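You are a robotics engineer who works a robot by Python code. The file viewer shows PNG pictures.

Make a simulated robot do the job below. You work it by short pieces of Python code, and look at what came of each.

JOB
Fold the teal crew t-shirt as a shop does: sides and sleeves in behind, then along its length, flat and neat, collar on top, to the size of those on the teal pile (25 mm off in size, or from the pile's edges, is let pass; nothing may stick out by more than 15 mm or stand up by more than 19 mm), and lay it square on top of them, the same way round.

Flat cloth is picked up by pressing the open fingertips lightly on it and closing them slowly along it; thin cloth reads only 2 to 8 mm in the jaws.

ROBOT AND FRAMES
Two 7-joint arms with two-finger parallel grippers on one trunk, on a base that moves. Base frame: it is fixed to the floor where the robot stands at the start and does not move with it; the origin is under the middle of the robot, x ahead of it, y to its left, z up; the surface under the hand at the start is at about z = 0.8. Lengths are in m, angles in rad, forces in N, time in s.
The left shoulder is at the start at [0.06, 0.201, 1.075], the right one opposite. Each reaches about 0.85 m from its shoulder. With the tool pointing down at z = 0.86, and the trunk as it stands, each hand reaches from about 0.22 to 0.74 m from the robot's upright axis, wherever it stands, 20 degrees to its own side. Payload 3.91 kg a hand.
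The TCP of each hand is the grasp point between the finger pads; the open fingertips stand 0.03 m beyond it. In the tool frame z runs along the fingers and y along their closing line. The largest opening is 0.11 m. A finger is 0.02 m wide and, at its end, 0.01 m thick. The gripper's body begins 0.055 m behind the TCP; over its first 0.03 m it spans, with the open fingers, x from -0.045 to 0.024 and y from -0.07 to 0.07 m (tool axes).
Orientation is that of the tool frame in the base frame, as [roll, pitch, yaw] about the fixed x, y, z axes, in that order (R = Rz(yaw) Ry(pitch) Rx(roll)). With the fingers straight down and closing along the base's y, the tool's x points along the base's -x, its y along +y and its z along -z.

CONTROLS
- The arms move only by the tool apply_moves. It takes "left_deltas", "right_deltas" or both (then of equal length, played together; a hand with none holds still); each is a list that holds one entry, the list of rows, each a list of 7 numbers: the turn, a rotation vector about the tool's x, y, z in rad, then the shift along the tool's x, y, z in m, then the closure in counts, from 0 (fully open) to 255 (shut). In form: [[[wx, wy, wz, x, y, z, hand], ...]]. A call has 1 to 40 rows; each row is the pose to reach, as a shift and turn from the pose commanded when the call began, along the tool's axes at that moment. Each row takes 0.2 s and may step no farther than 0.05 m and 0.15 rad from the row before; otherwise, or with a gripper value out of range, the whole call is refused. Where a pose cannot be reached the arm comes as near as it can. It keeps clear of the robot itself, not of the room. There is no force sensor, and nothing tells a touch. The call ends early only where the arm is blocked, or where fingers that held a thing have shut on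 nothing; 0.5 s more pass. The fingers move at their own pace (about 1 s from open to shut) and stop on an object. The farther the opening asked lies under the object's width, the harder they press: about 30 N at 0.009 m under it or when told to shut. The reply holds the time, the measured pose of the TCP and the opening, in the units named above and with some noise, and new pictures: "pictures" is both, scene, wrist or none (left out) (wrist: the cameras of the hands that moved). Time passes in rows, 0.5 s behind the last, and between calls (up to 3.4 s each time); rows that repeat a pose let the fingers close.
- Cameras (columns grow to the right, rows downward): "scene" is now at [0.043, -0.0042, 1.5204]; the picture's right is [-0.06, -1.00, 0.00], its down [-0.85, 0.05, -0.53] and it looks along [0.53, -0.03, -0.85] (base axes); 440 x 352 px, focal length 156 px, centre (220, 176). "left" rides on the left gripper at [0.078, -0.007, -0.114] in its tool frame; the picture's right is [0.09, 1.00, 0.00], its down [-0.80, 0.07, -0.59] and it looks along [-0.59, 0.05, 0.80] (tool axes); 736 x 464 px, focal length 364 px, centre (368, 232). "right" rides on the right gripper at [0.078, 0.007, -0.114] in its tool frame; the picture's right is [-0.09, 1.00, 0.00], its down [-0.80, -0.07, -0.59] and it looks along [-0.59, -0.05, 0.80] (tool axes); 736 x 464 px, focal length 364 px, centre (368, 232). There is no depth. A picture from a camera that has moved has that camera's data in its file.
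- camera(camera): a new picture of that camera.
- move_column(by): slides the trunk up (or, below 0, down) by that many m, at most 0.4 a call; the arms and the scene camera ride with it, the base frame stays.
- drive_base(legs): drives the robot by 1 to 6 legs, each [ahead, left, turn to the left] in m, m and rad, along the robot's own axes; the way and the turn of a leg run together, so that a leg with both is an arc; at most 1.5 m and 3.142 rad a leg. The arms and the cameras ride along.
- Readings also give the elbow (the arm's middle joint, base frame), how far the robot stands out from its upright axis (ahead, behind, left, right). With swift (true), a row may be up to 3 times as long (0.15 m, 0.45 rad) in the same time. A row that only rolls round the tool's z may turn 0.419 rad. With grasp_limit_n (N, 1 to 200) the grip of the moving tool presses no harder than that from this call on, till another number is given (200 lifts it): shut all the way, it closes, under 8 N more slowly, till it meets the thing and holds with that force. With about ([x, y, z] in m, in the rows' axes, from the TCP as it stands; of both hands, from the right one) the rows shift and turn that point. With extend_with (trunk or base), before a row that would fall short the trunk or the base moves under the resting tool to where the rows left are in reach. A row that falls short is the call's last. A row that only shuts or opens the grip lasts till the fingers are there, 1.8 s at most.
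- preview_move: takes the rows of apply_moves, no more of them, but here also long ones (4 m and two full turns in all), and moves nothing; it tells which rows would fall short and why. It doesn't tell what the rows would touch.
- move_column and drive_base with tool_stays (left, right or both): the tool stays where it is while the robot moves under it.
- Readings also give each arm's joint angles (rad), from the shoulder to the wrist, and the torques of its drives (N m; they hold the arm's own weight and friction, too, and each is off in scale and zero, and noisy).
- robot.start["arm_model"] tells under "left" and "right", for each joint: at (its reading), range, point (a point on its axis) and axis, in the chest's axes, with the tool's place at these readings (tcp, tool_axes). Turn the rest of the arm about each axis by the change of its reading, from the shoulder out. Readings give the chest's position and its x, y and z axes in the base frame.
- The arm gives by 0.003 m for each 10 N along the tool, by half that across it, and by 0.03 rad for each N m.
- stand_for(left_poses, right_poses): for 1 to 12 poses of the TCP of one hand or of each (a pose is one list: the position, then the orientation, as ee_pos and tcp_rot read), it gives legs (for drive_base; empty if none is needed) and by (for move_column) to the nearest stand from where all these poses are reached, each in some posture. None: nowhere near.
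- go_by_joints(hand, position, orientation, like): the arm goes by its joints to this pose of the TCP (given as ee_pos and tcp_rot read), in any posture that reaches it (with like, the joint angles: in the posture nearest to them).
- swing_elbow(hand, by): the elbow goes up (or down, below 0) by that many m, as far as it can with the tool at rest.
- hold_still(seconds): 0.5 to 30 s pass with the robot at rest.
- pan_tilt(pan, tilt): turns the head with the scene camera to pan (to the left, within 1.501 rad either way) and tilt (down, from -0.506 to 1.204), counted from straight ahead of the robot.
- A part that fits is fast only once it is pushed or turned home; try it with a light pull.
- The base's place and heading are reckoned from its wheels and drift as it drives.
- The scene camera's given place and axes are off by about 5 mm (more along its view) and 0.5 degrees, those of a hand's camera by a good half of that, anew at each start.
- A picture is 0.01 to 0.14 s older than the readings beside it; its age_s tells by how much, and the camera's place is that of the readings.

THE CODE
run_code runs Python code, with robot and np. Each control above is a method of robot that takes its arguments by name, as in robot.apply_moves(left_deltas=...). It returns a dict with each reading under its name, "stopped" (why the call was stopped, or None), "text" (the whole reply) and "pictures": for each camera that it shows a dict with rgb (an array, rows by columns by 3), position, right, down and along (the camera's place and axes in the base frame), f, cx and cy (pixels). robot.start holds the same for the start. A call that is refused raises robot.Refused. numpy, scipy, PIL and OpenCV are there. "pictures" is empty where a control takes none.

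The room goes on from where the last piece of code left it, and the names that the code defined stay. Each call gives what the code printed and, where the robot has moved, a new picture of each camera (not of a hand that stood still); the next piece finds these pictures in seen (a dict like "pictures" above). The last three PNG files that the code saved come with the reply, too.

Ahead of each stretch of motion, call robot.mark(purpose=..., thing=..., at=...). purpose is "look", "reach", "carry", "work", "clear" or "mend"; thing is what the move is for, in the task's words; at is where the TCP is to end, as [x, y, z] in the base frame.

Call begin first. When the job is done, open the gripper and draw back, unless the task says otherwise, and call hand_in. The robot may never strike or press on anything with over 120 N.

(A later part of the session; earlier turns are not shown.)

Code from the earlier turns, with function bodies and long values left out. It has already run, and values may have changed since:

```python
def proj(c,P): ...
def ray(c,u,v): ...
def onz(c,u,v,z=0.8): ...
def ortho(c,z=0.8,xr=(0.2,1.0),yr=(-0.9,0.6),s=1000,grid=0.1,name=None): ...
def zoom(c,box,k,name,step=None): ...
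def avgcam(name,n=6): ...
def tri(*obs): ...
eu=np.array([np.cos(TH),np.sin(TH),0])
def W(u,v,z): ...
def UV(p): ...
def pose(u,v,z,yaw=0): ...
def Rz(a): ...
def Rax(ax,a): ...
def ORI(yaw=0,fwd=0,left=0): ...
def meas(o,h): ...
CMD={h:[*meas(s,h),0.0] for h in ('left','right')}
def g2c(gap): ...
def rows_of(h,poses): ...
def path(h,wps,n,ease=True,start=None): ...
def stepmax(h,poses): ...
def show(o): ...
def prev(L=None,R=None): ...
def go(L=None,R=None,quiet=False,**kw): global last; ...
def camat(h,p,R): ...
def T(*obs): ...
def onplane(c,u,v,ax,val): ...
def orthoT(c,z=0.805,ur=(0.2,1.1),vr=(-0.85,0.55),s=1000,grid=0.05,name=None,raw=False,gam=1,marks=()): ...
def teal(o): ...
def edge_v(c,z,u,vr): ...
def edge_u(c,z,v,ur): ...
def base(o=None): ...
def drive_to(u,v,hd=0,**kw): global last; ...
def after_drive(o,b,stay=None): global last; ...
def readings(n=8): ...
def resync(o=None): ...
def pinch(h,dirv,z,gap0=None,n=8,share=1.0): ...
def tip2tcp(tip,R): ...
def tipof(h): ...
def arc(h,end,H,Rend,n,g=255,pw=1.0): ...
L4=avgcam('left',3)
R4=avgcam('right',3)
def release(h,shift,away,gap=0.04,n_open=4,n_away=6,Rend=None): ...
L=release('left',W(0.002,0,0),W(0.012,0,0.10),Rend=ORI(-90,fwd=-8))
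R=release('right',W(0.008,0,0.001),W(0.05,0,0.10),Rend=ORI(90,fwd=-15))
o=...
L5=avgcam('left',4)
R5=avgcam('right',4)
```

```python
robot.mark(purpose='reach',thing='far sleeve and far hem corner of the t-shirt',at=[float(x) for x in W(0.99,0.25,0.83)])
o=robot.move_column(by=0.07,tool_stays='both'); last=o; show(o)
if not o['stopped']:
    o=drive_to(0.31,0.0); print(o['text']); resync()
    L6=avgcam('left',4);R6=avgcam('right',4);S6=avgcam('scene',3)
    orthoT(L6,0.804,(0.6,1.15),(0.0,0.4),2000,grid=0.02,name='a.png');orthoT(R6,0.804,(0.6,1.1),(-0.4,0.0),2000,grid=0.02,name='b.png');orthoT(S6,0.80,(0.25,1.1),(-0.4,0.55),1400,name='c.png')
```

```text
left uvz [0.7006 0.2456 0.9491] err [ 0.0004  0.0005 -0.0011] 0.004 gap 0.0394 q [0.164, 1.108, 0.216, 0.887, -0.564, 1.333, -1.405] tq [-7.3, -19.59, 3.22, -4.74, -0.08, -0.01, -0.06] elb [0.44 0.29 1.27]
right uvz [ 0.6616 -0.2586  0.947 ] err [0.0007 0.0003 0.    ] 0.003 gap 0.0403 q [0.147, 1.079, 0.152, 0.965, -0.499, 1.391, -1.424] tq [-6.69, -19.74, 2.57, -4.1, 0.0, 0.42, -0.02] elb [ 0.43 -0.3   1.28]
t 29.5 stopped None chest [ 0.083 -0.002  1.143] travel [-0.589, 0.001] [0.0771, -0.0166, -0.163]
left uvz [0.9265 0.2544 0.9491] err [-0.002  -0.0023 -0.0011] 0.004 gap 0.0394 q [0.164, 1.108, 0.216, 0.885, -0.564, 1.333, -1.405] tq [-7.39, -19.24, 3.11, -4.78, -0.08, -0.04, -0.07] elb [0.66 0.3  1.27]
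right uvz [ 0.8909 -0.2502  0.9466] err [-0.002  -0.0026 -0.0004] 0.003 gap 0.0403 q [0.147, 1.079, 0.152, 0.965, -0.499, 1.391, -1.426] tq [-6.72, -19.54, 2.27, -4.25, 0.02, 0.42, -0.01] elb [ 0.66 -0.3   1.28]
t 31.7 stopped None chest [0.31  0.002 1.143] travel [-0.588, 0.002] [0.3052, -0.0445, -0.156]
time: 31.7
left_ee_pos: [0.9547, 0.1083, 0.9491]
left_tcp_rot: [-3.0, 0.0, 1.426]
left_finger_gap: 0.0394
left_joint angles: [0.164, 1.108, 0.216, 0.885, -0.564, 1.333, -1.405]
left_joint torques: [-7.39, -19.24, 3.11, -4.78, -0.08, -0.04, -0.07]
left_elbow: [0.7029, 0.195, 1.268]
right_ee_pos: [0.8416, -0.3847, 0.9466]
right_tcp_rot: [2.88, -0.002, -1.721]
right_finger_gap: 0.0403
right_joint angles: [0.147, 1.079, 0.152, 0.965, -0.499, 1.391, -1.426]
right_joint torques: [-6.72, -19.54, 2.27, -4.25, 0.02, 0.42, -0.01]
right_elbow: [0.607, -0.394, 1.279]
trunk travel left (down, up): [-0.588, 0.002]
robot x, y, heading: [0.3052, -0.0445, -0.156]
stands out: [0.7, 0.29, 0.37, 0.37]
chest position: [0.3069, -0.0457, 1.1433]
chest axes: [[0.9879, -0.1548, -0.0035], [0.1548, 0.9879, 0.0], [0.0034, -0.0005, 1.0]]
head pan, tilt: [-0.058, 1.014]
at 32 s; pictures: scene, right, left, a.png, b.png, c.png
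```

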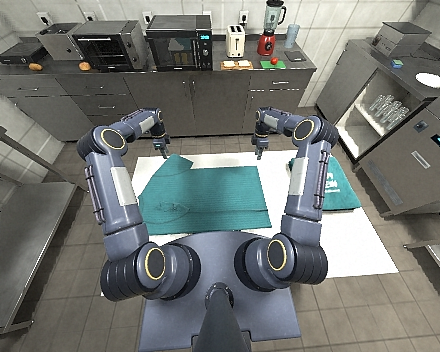

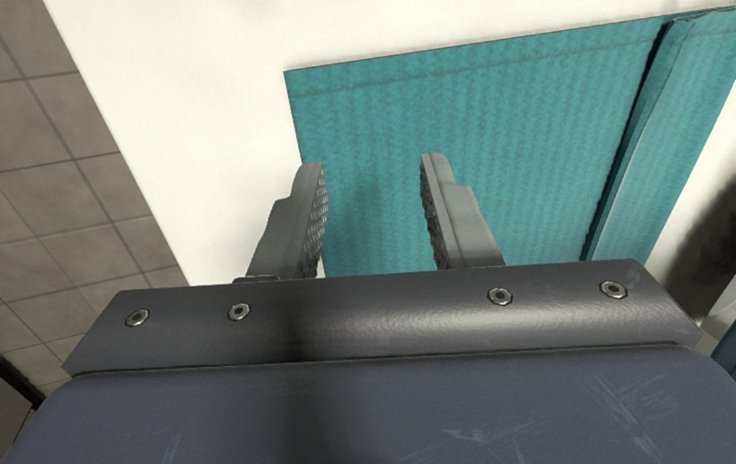

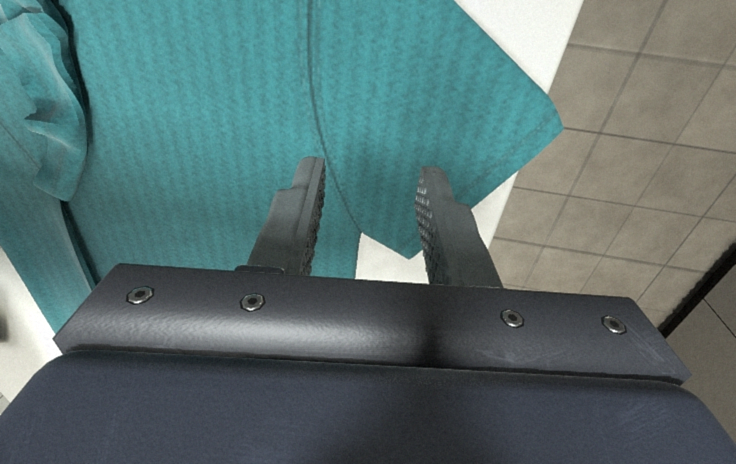

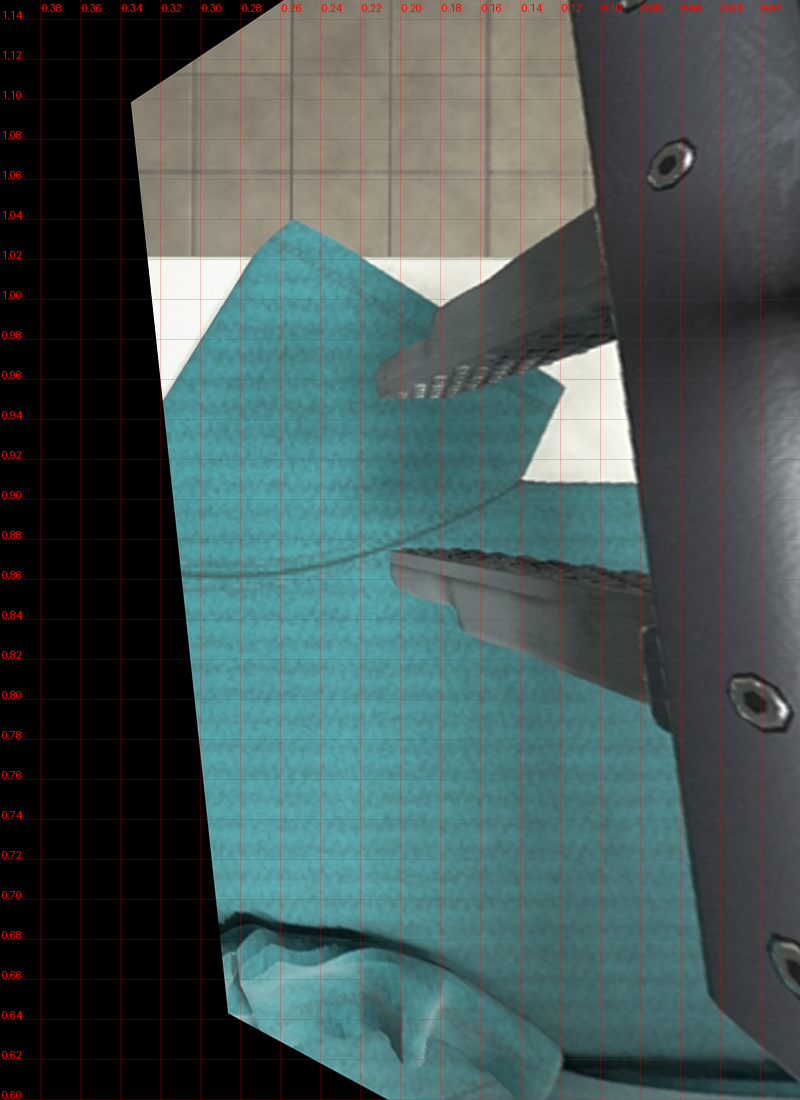

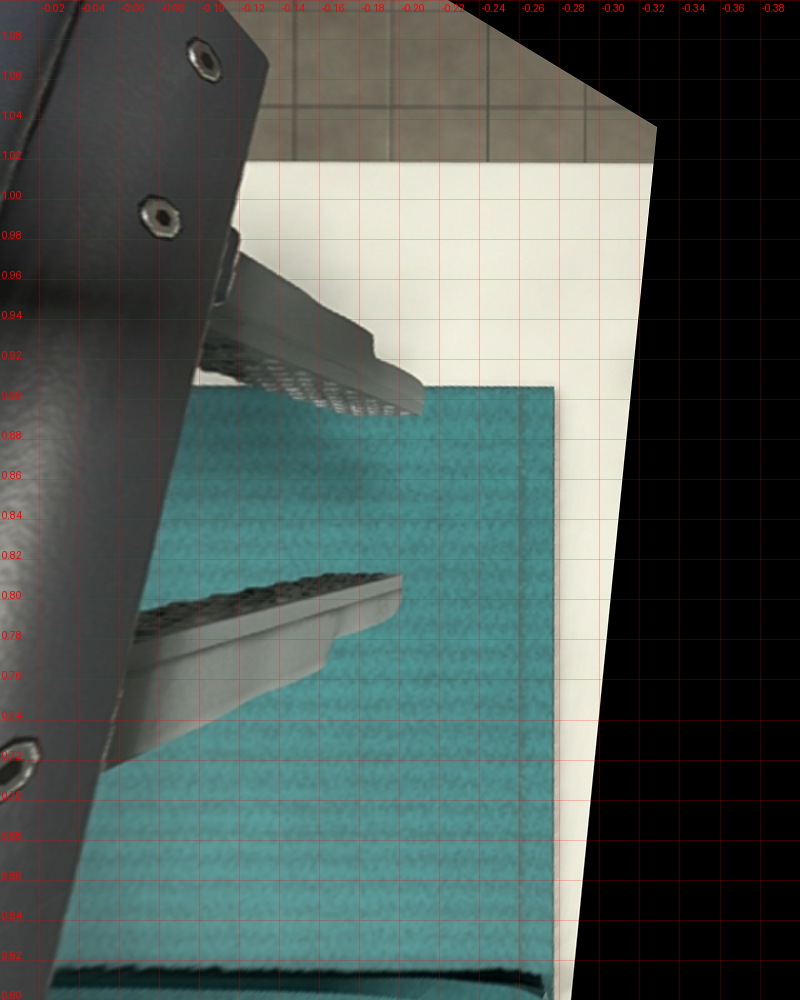

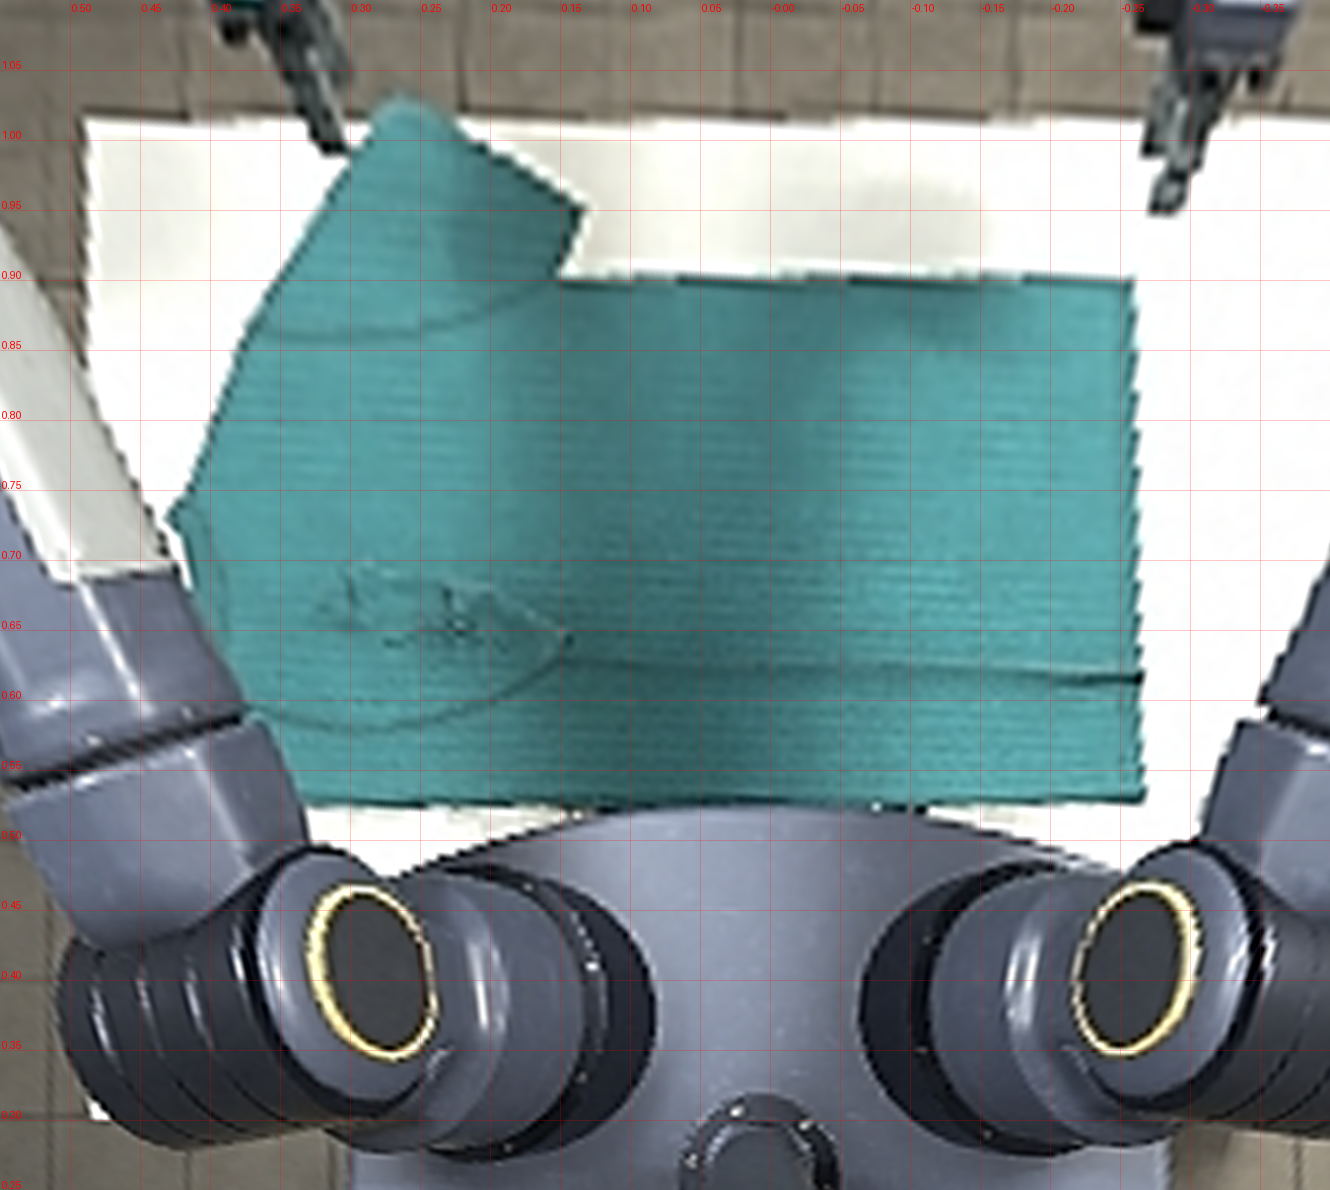

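```python
zoom(L6,(0,0,160,300),4,'a.png',20)
zoom(R6,(560,0,736,270),4,'b.png',20)
print('pucker',T((L5,327,157),(L6,22,121)))
print('lowcorner',T((L5,318,236),(L6,62,200)))
print('top fold',T((L5,407,51),(L6,72,20)))
print(UV(L6['position']),UV(L5['position']))
```

```text
pucker (array([0.6593, 0.2147, 0.8397]), [[0.1, -0.4], [0.0, 0.4]])
lowcorner (array([0.6519, 0.1408, 0.8321]), [[0.2, -1.1], [-0.2, 1.0]])
top fold (array([0.7023, 0.281 , 0.8128]), [[0.1, -0.5], [0.1, 0.5]])
[0.93455024 0.33134832 1.0629    ] [0.70932058 0.32247091 1.0639    ]
at 32 s; pictures: a.png, b.png
```

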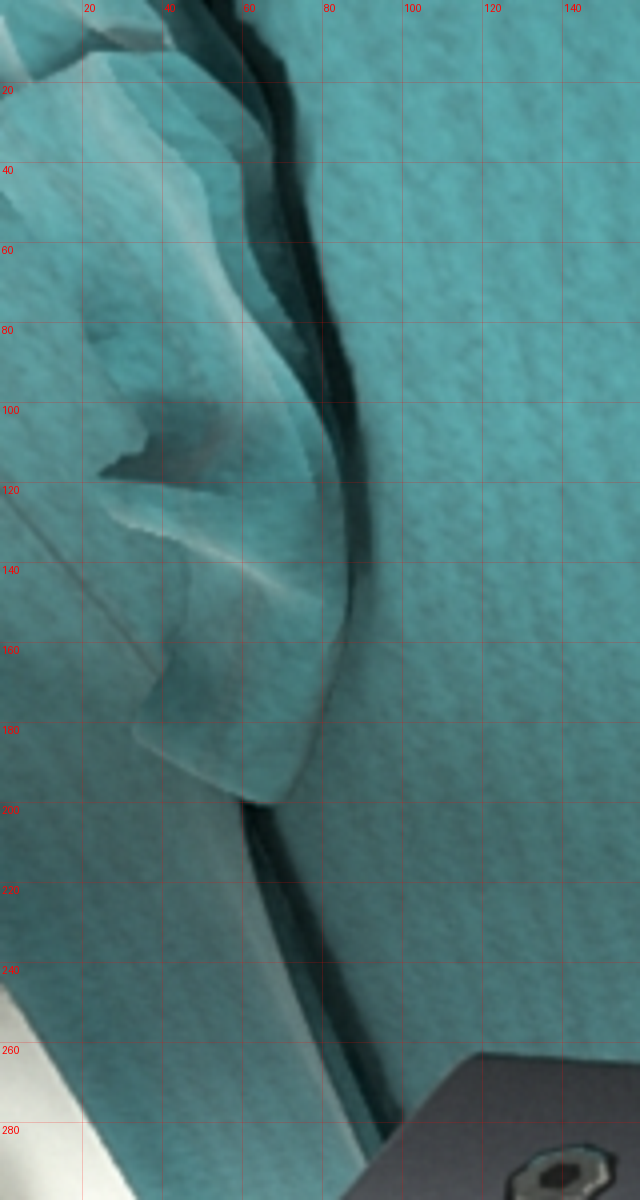

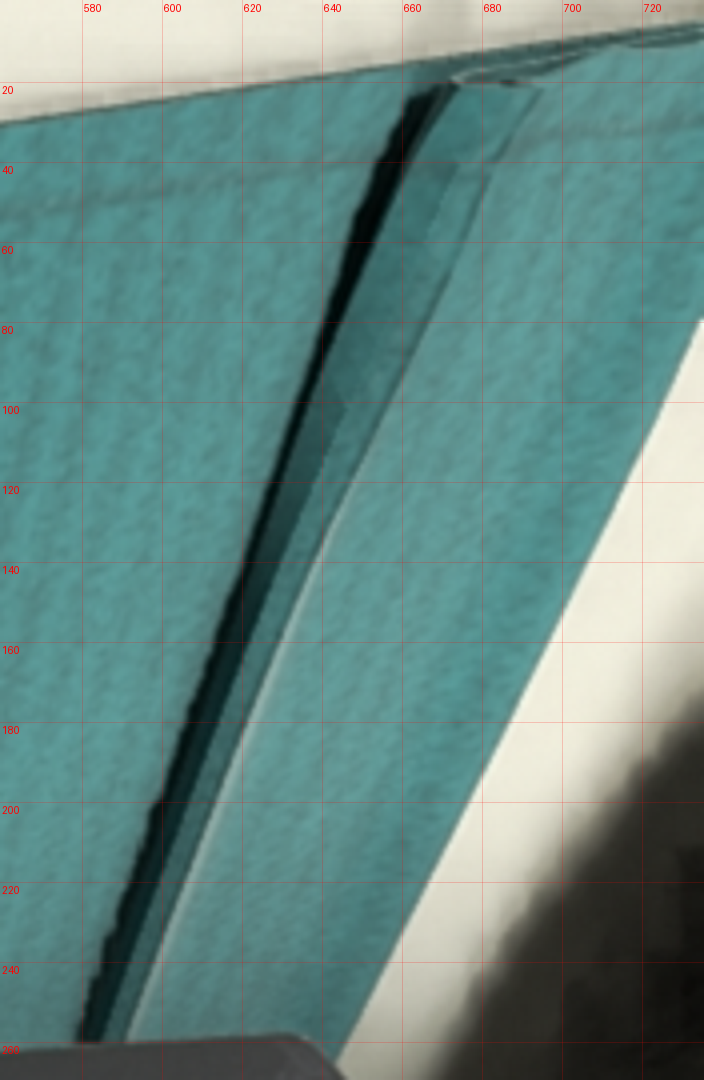

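```python
G=g2c(0.05)
L=path('left',[(W(0.66,0.225,0.925),ORI(-15),G),(W(0.612,0.217,0.89),ORI(0),G),(W(0.608,0.217,0.846),ORI(0),G)],17)
o=prev(L)
if 'every row' in o['text']:
    robot.mark(purpose='mend',thing='curled end of the near sleeve',at=[float(x) for x in W(0.76,0.21,0.842)])
    o=go(L)
```

```text
L step (np.float64(0.025), 0.126)
every row is in reach
left uvz [0.6067 0.2167 0.8459] err [-0.0013 -0.0001 -0.0001] 0.002 gap 0.0496 q [-0.272, 0.911, -0.494, 2.339, -0.492, -0.073, 0.449] tq [-4.36, -11.02, 0.24, 0.66, -0.06, -0.23, -0.1] elb [0.62 0.21 1.36]
right uvz [ 0.8903 -0.2504  0.9469] err [-0.0006 -0.0001  0.0003] 0.002 gap 0.0403 q [0.147, 1.08, 0.152, 0.963, -0.499, 1.391, -1.426] tq [-6.3, -19.68, 2.46, -4.06, 0.03, 0.37, 0.02] elb [ 0.66 -0.29  1.28]
t 35.5 stopped None chest [0.309 0.002 1.143] travel [-0.588, 0.002] [0.3051, -0.0445, -0.156]
at 35 s; pictures: scene, left
```

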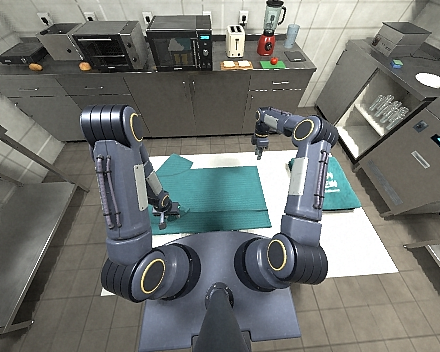

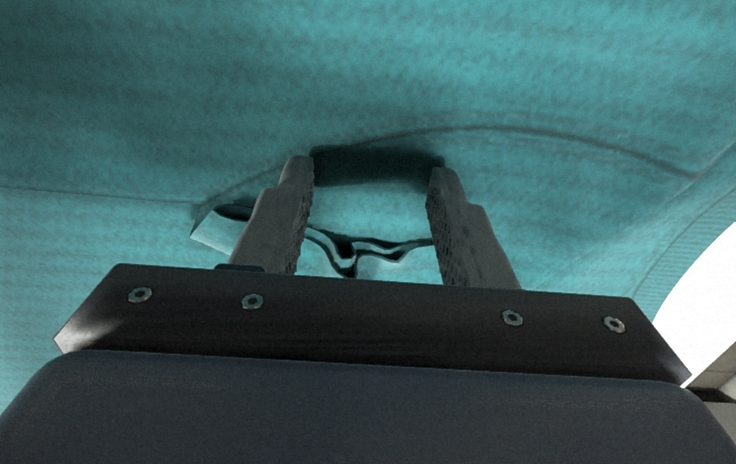

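```python
L=path('left',[(W(0.64,0.217,0.846),ORI(0),G),(W(0.70,0.215,0.844),ORI(0),G),(W(0.765,0.212,0.843),ORI(0),G),(W(0.785,0.215,0.87),ORI(-5),G),(W(0.81,0.225,0.93),ORI(-35),G)],20)
o=prev(L)
if 'every row' in o['text']:
    o=go(L)
    L7=avgcam('left',3);S7=avgcam('scene',3)
    orthoT(S7,0.80,(0.45,1.1),(-0.35,0.55),1500,name='c.png')
```

```text
L step (np.float64(0.025), 0.068)
every row is in reach
left uvz [0.8093 0.2247 0.9304] err [-0.0007 -0.0002  0.0004] 0.001 gap 0.0496 q [0.075, 0.784, 0.035, 1.655, -0.557, 0.763, -0.244] tq [-5.25, -15.1, 3.07, -3.73, -0.12, -0.12, -0.1] elb [0.6  0.3  1.36]
right uvz [ 0.8904 -0.2502  0.947 ] err [-0.0005  0.      0.0004] 0.002 gap 0.0403 q [0.147, 1.079, 0.152, 0.963, -0.499, 1.391, -1.426] tq [-6.48, -19.39, 2.51, -4.44, 0.02, 0.35, -0.01] elb [ 0.66 -0.3   1.28]
t 39.9 stopped None chest [0.309 0.002 1.143] travel [-0.588, 0.002] [0.3051, -0.0445, -0.156]
at 40 s; pictures: scene, left, c.png
```

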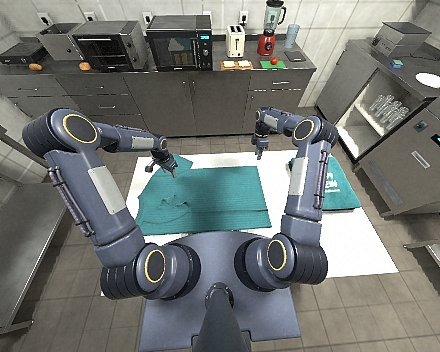

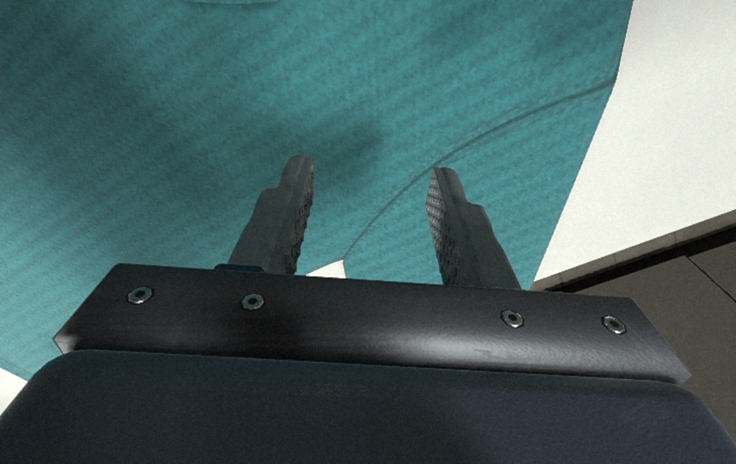

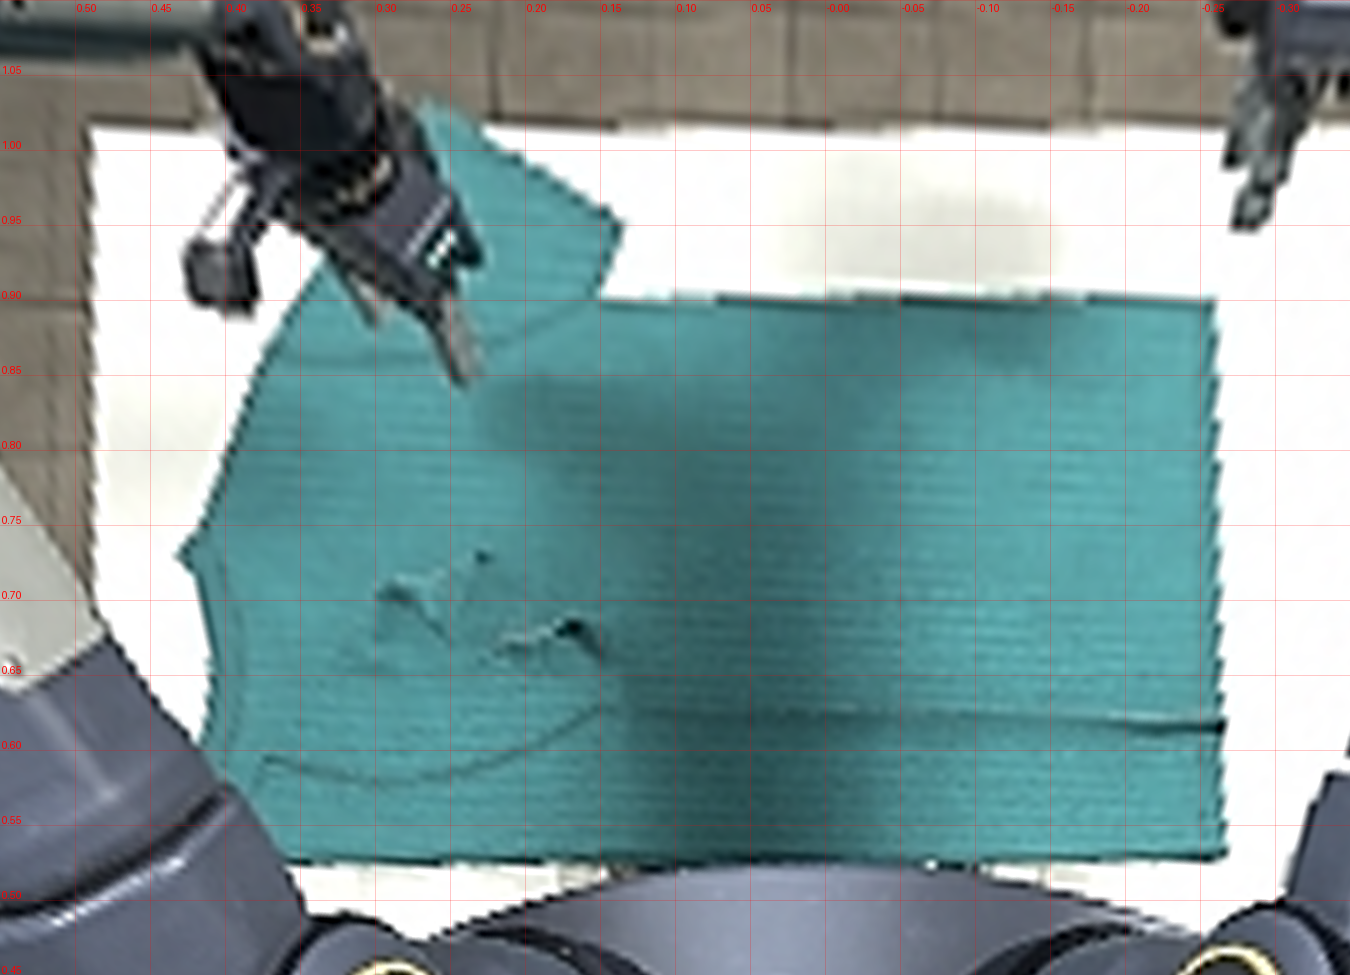

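```python
L=path('left',[(W(0.82,0.25,0.94),ORI(-90),G)],8)
o=go(L)
L8=avgcam('left',4)
orthoT(L8,0.812,(0.55,0.85),(0.05,0.35),3300,grid=0.02,name='a.png')
zoom(L8,(80,0,340,270),4,'b.png',20)
```

```text
left uvz [0.8191 0.2496 0.9403] err [-0.001  -0.0002  0.0003] 0.002 gap 0.0496 q [0.267, 0.782, 0.253, 1.606, -0.714, 0.873, -1.162] tq [-6.0, -14.93, 4.12, -3.95, -0.03, -0.13, -0.02] elb [0.6  0.34 1.35]
right uvz [ 0.8903 -0.2501  0.947 ] err [-0.0006  0.0002  0.0004] 0.002 gap 0.0403 q [0.147, 1.079, 0.152, 0.963, -0.499, 1.391, -1.426] tq [-6.61, -19.2, 2.38, -4.35, -0.01, 0.38, -0.03] elb [ 0.66 -0.3   1.28]
t 41.9 stopped None chest [0.309 0.002 1.143] travel [-0.588, 0.002] [0.3051, -0.0445, -0.156]
at 42 s; pictures: scene, left, a.png, b.png
```

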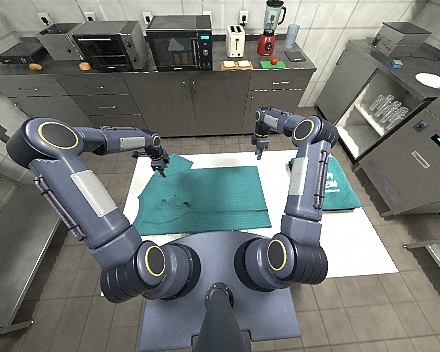

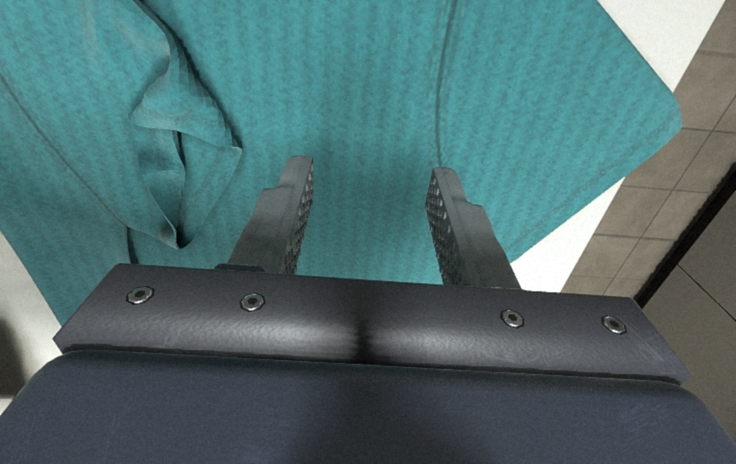

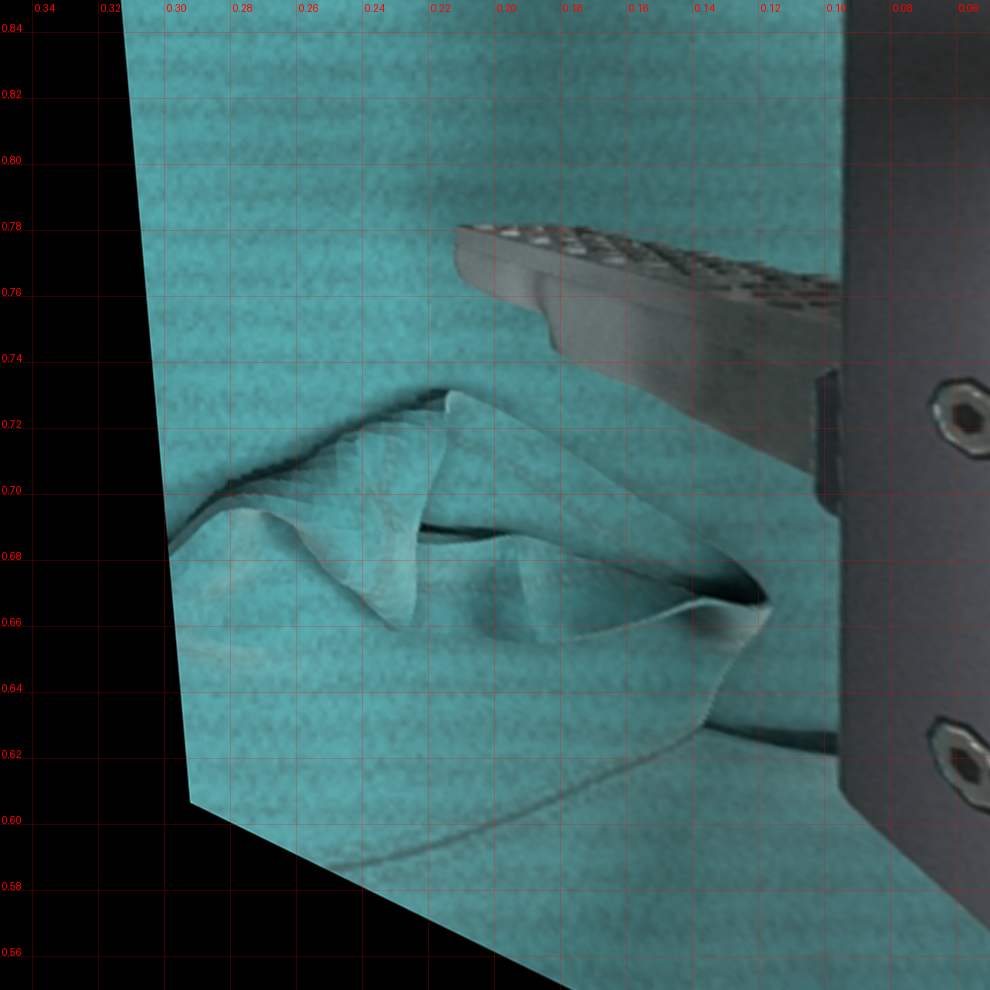

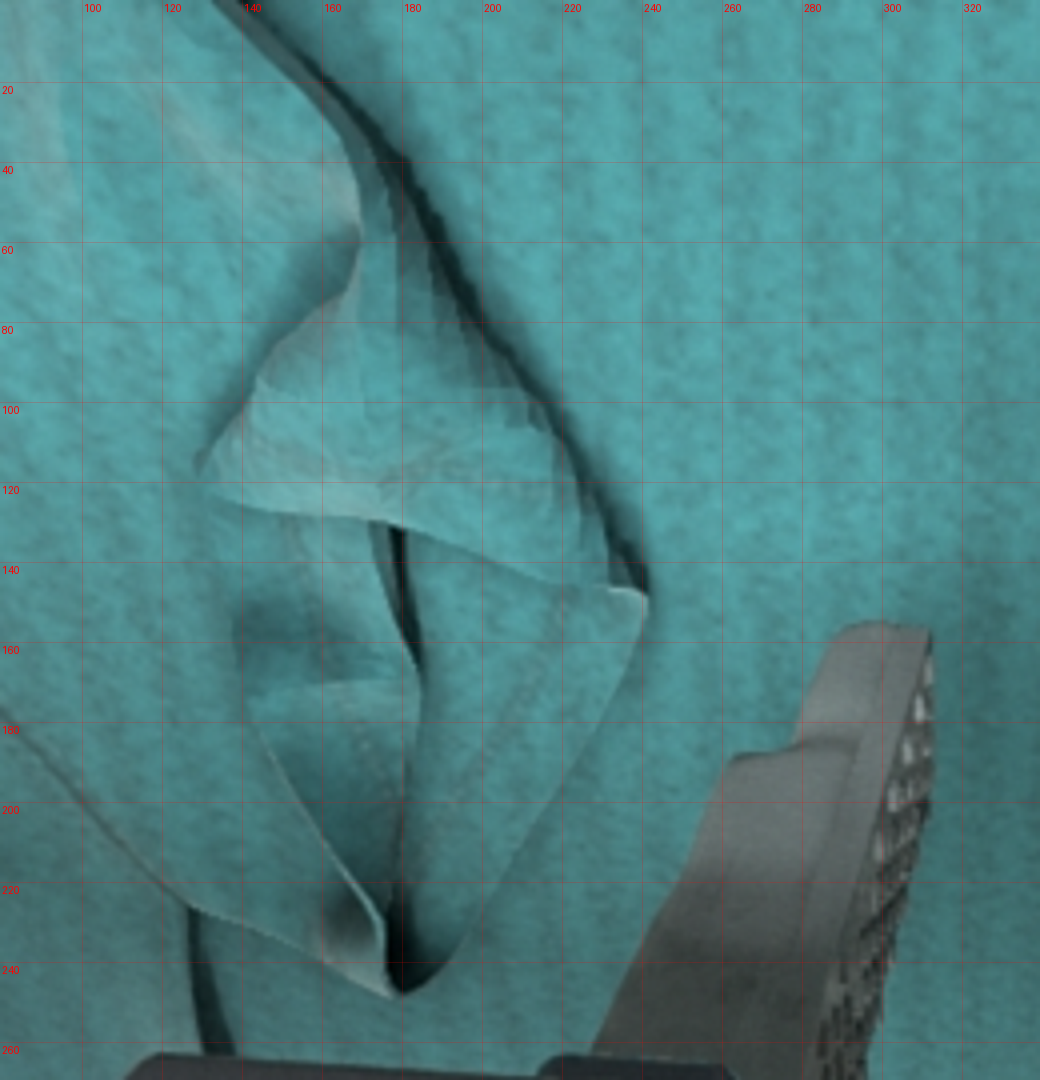

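```python
G=g2c(0.042)
L=path('left',[(W(0.68,0.215,0.905),ORI(-25),G),(W(0.628,0.203,0.872),ORI(0),G),(W(0.626,0.203,0.841),ORI(0),G),(W(0.645,0.204,0.8395),ORI(0),G),(W(0.685,0.208,0.8395),ORI(0),G)],22)
o=prev(L)
if 'every row' in o['text']:
    o=go(L)
    S7=avgcam('scene',3)
    orthoT(S7,0.80,(0.45,1.1),(-0.35,0.55),1500,name='c.png')
```

```text
L step (np.float64(0.025), 0.105)
every row is in reach
left uvz [0.6848 0.208  0.8395] err [-0.0002  0.      0.    ] 0.002 gap 0.0397 q [-0.152, 0.911, -0.316, 2.077, -0.578, 0.19, 0.524] tq [-5.19, -13.03, 0.72, -0.81, -0.09, -0.3, -0.02] elb [0.63 0.24 1.35]
right uvz [ 0.8902 -0.2504  0.947 ] err [-0.0007 -0.0001  0.0004] 0.002 gap 0.0403 q [0.147, 1.08, 0.152, 0.963, -0.499, 1.391, -1.426] tq [-6.51, -19.17, 2.45, -4.35, -0.02, 0.39, -0.03] elb [ 0.66 -0.3   1.28]
t 46.9 stopped None chest [0.309 0.002 1.144] travel [-0.588, 0.002] [0.305, -0.0445, -0.156]
at 47 s; pictures: scene, left, c.png
```

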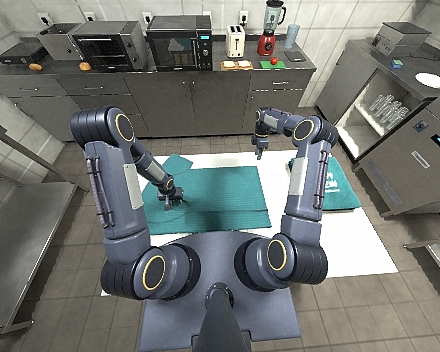

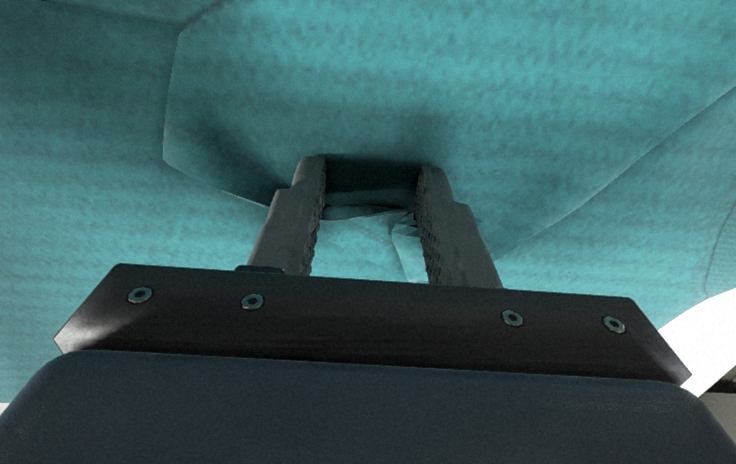

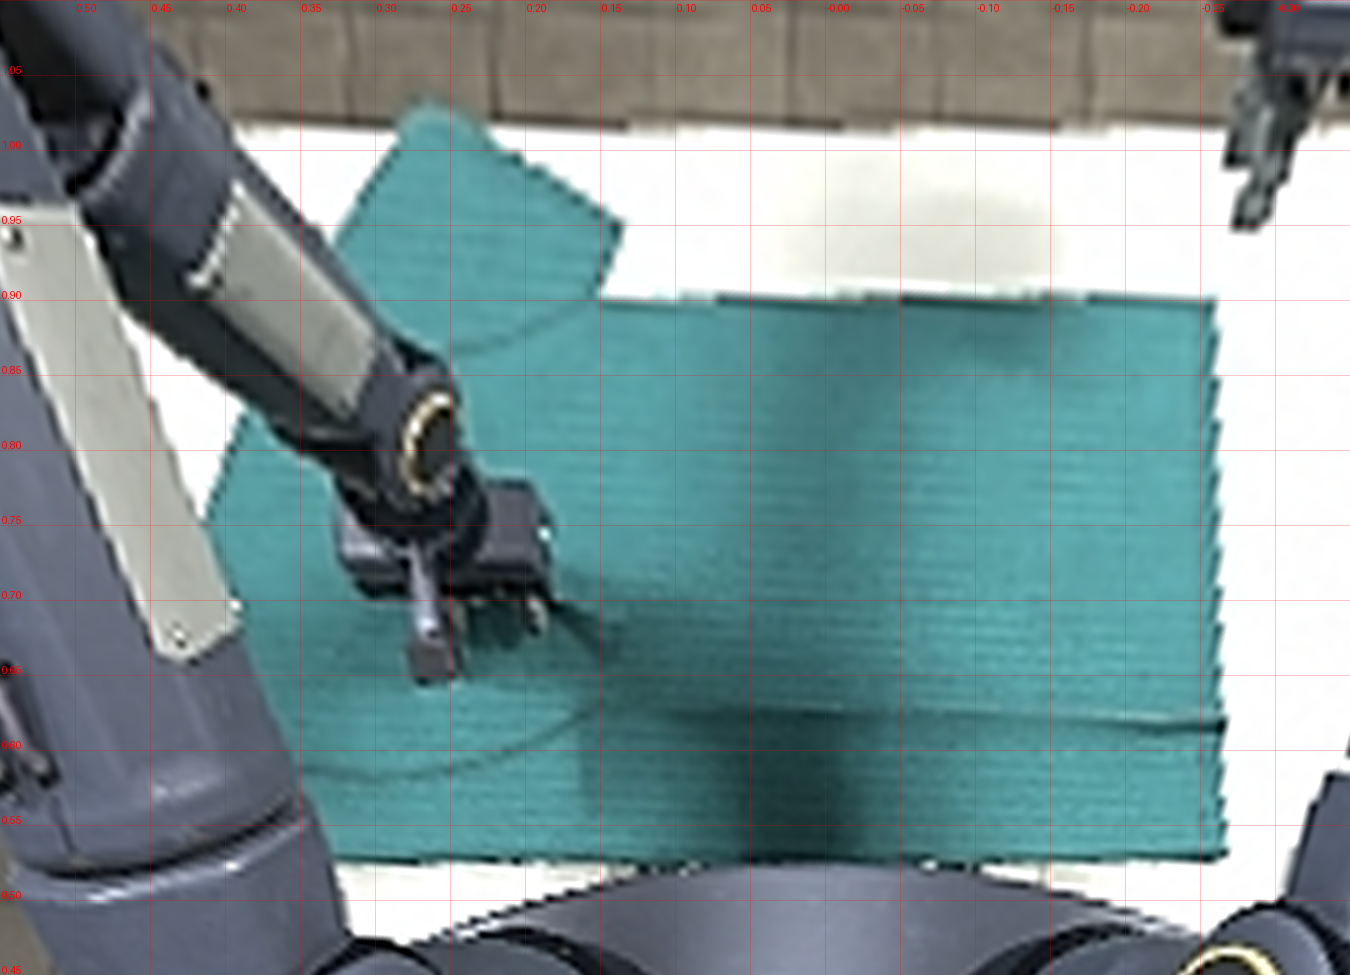

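```python
L=path('left',[(W(0.73,0.215,0.8395),ORI(0),G),(W(0.775,0.222,0.8395),ORI(0),G),(W(0.795,0.228,0.862),ORI(-5),G),(W(0.85,0.25,0.93),ORI(-90),g2c(0.045))],22)
o=prev(L)
if 'every row' in o['text']:
    o=go(L)
    L9=avgcam('left',4)
    orthoT(L9,0.812,(0.55,0.85),(0.05,0.35),3300,grid=0.02,name='a.png')
    S7=avgcam('scene',3)
    orthoT(S7,0.80,(0.45,1.1),(-0.35,0.55),1500,name='c.png')
```

```text
L step (np.float64(0.026), 0.105)
every row is in reach
left uvz [0.849  0.25   0.9304] err [-0.001   0.0001  0.0004] 0.002 gap 0.0446 q [0.3, 0.873, 0.321, 1.475, -0.763, 0.939, -1.166] tq [-5.42, -15.87, 4.53, -3.91, -0.02, -0.2, -0.04] elb [0.61 0.35 1.32]
right uvz [ 0.8903 -0.2501  0.9471] err [-0.0006  0.0002  0.0005] 0.002 gap 0.0403 q [0.147, 1.077, 0.152, 0.963, -0.499, 1.393, -1.426] tq [-6.37, -19.33, 2.31, -4.38, 0.03, 0.38, -0.02] elb [ 0.66 -0.3   1.28]
t 51.9 stopped None chest [0.309 0.002 1.142] travel [-0.588, 0.002] [0.3051, -0.0445, -0.156]
at 52 s; pictures: scene, left, a.png, c.png
```

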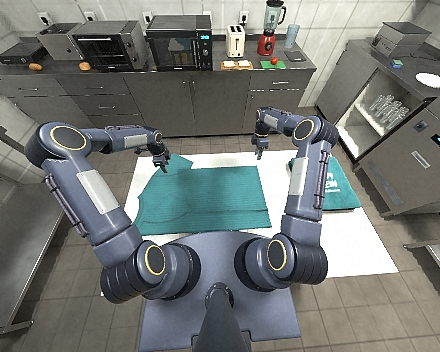

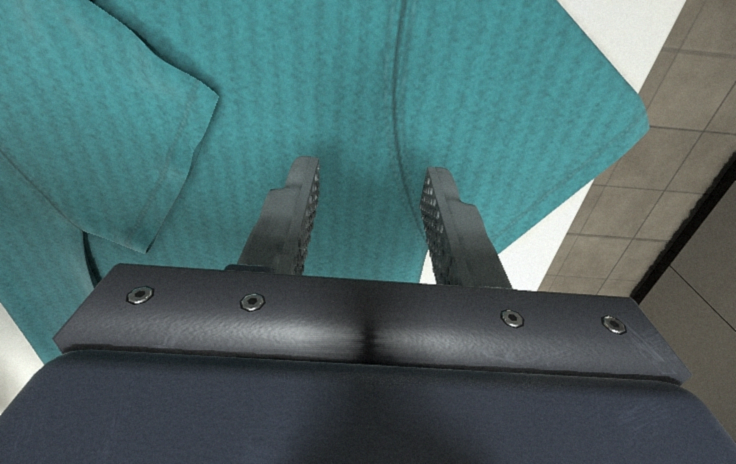

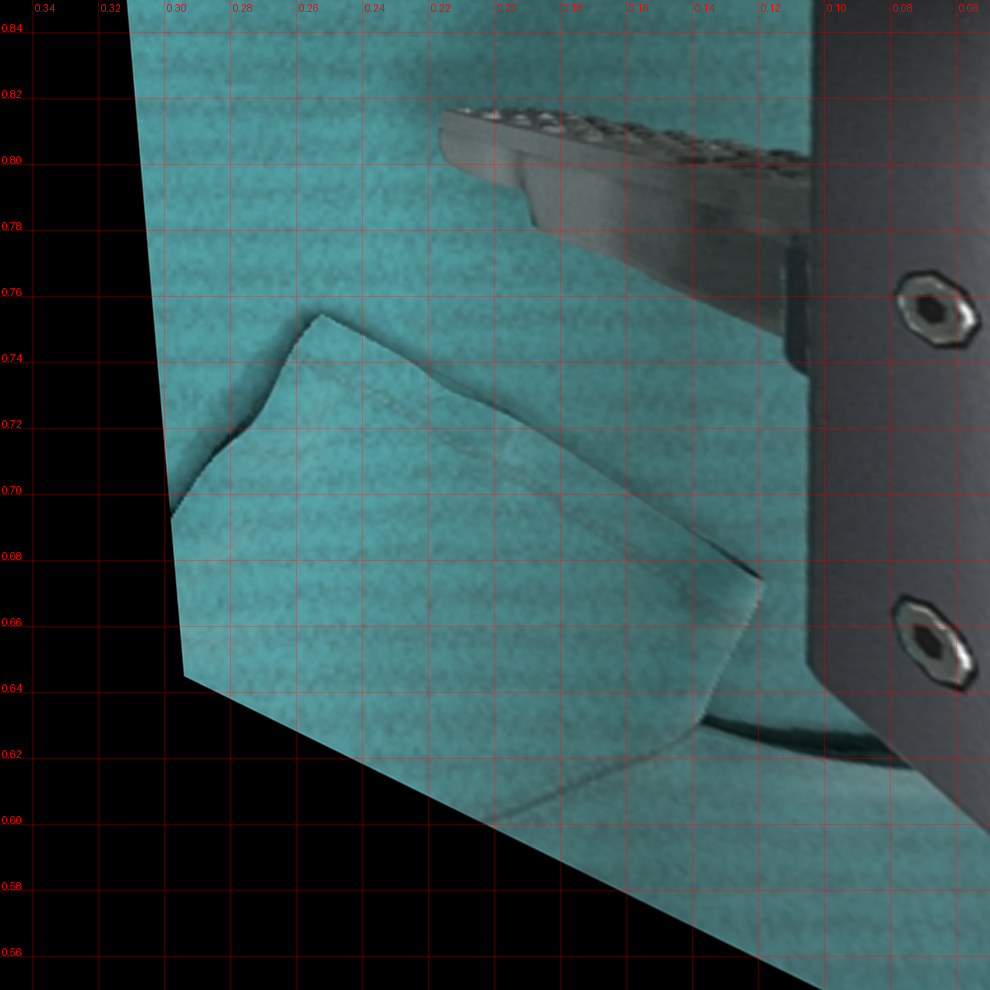

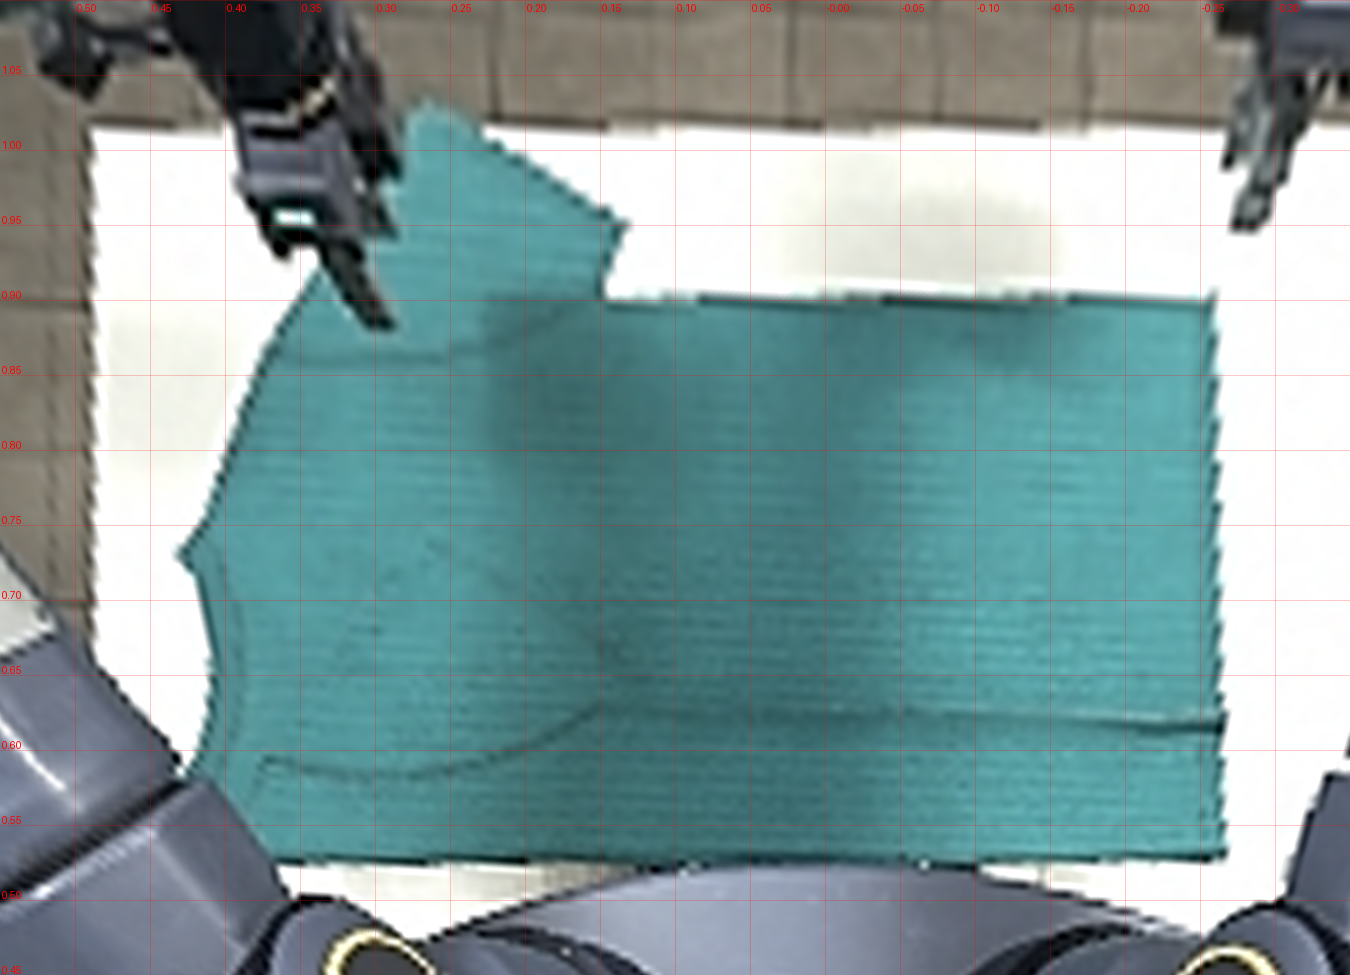

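```python
GL=g2c(0.045);GR=g2c(0.04)
def inner(u,v,z,tilt,gap=0.045):
    R=ORI(-90,fwd=tilt); y=R[:,1]*np.sign(R[:,1]@eu)
    return (tip2tcp(W(u,v,z)+y*gap/2,R),R,g2c(gap))
L=path('left',[inner(0.985,0.252,0.84,9),inner(0.999,0.252,0.815,8),inner(0.999,0.252,0.801,8)],11)
L+=path('left',[inner(0.972,0.252,0.801,6),inner(0.964,0.252,0.8005,1)],6,start=L[-1])
R=path('right',[(W(0.89,-0.258,0.87),ORI(90),GR),(W(0.89,-0.258,0.8325),ORI(90),GR)],17)
o=prev(L,R)
if 'every row' in o['text']:
    robot.mark(purpose='reach',thing='far sleeve and far hem corner of the t-shirt',at=[float(x) for x in L[-1][0]])
    o=go(L,R)
```

```text
L step (np.float64(0.023), 0.034)
R step (np.float64(0.008), 0.028)
every row is in reach
left uvz [0.9867 0.2521 0.833 ] err [ 0.0007 -0.0001  0.0021] 0.003 gap 0.0443 q [0.223, 1.443, 0.342, 0.567, -0.752, 1.159, -1.447] tq [-6.54, -17.11, 2.02, -3.76, -0.15, -0.02, -0.11] elb [0.69 0.29 1.16]
right uvz [ 0.889  -0.2582  0.8338] err [-0.001  -0.0001  0.0013] 0.004 gap 0.0403 q [0.227, 1.136, 0.098, 1.218, -0.607, 0.813, -1.335] tq [-6.07, -17.49, 2.06, -3.35, -0.05, 0.0, -0.05] elb [ 0.66 -0.31  1.25]
t 55.7 stopped None chest [0.309 0.002 1.143] travel [-0.588, 0.002] [0.3051, -0.0445, -0.156]
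at 56 s; pictures: scene, right, left
```

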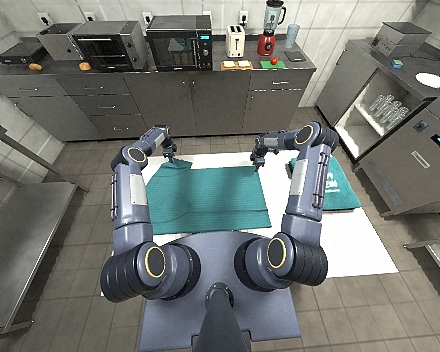

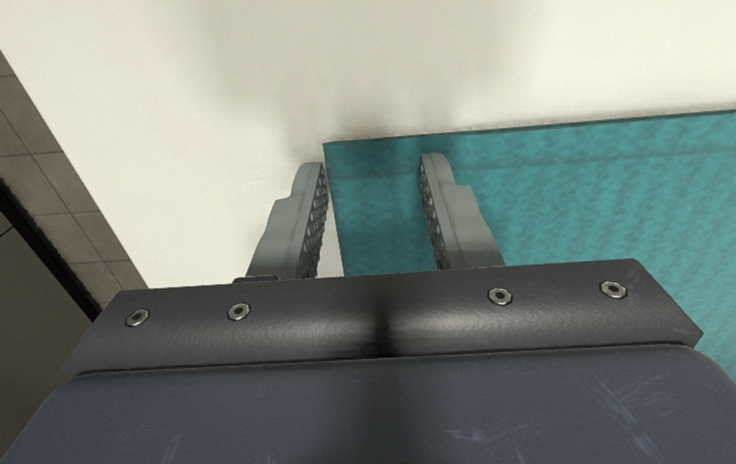

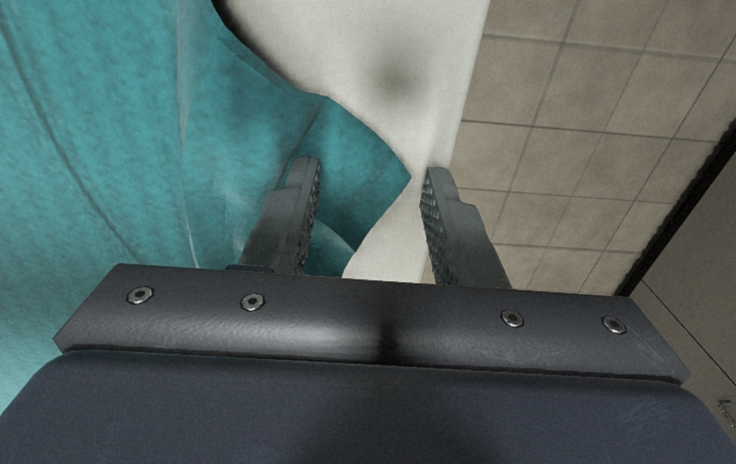

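```python
o=go(pinch('left',-eu,0.8305,n=7),pinch('right',-eu,0.8300,n=7))
```

```text
left uvz [0.9661 0.2519 0.8326] err [ 0.0001 -0.0002  0.0021] 0.004 gap 0.0034 q [0.25, 1.365, 0.326, 0.745, -0.761, 1.087, -1.384] tq [-6.29, -17.83, 2.64, -3.76, -0.17, -0.32, -0.05] elb [0.69 0.3  1.18]
right uvz [ 0.8732 -0.2577  0.8332] err [0.0008 0.0002 0.0032] 0.003 gap 0.0074 q [0.225, 1.105, 0.082, 1.297, -0.62, 0.77, -1.307] tq [-4.74, -15.07, 1.46, -1.77, 0.04, 0.32, -0.03] elb [ 0.66 -0.31  1.26]
t 62.8 stopped None chest [0.309 0.002 1.143] travel [-0.588, 0.002] [0.3051, -0.0445, -0.156]
at 63 s; pictures: scene, right, left
```

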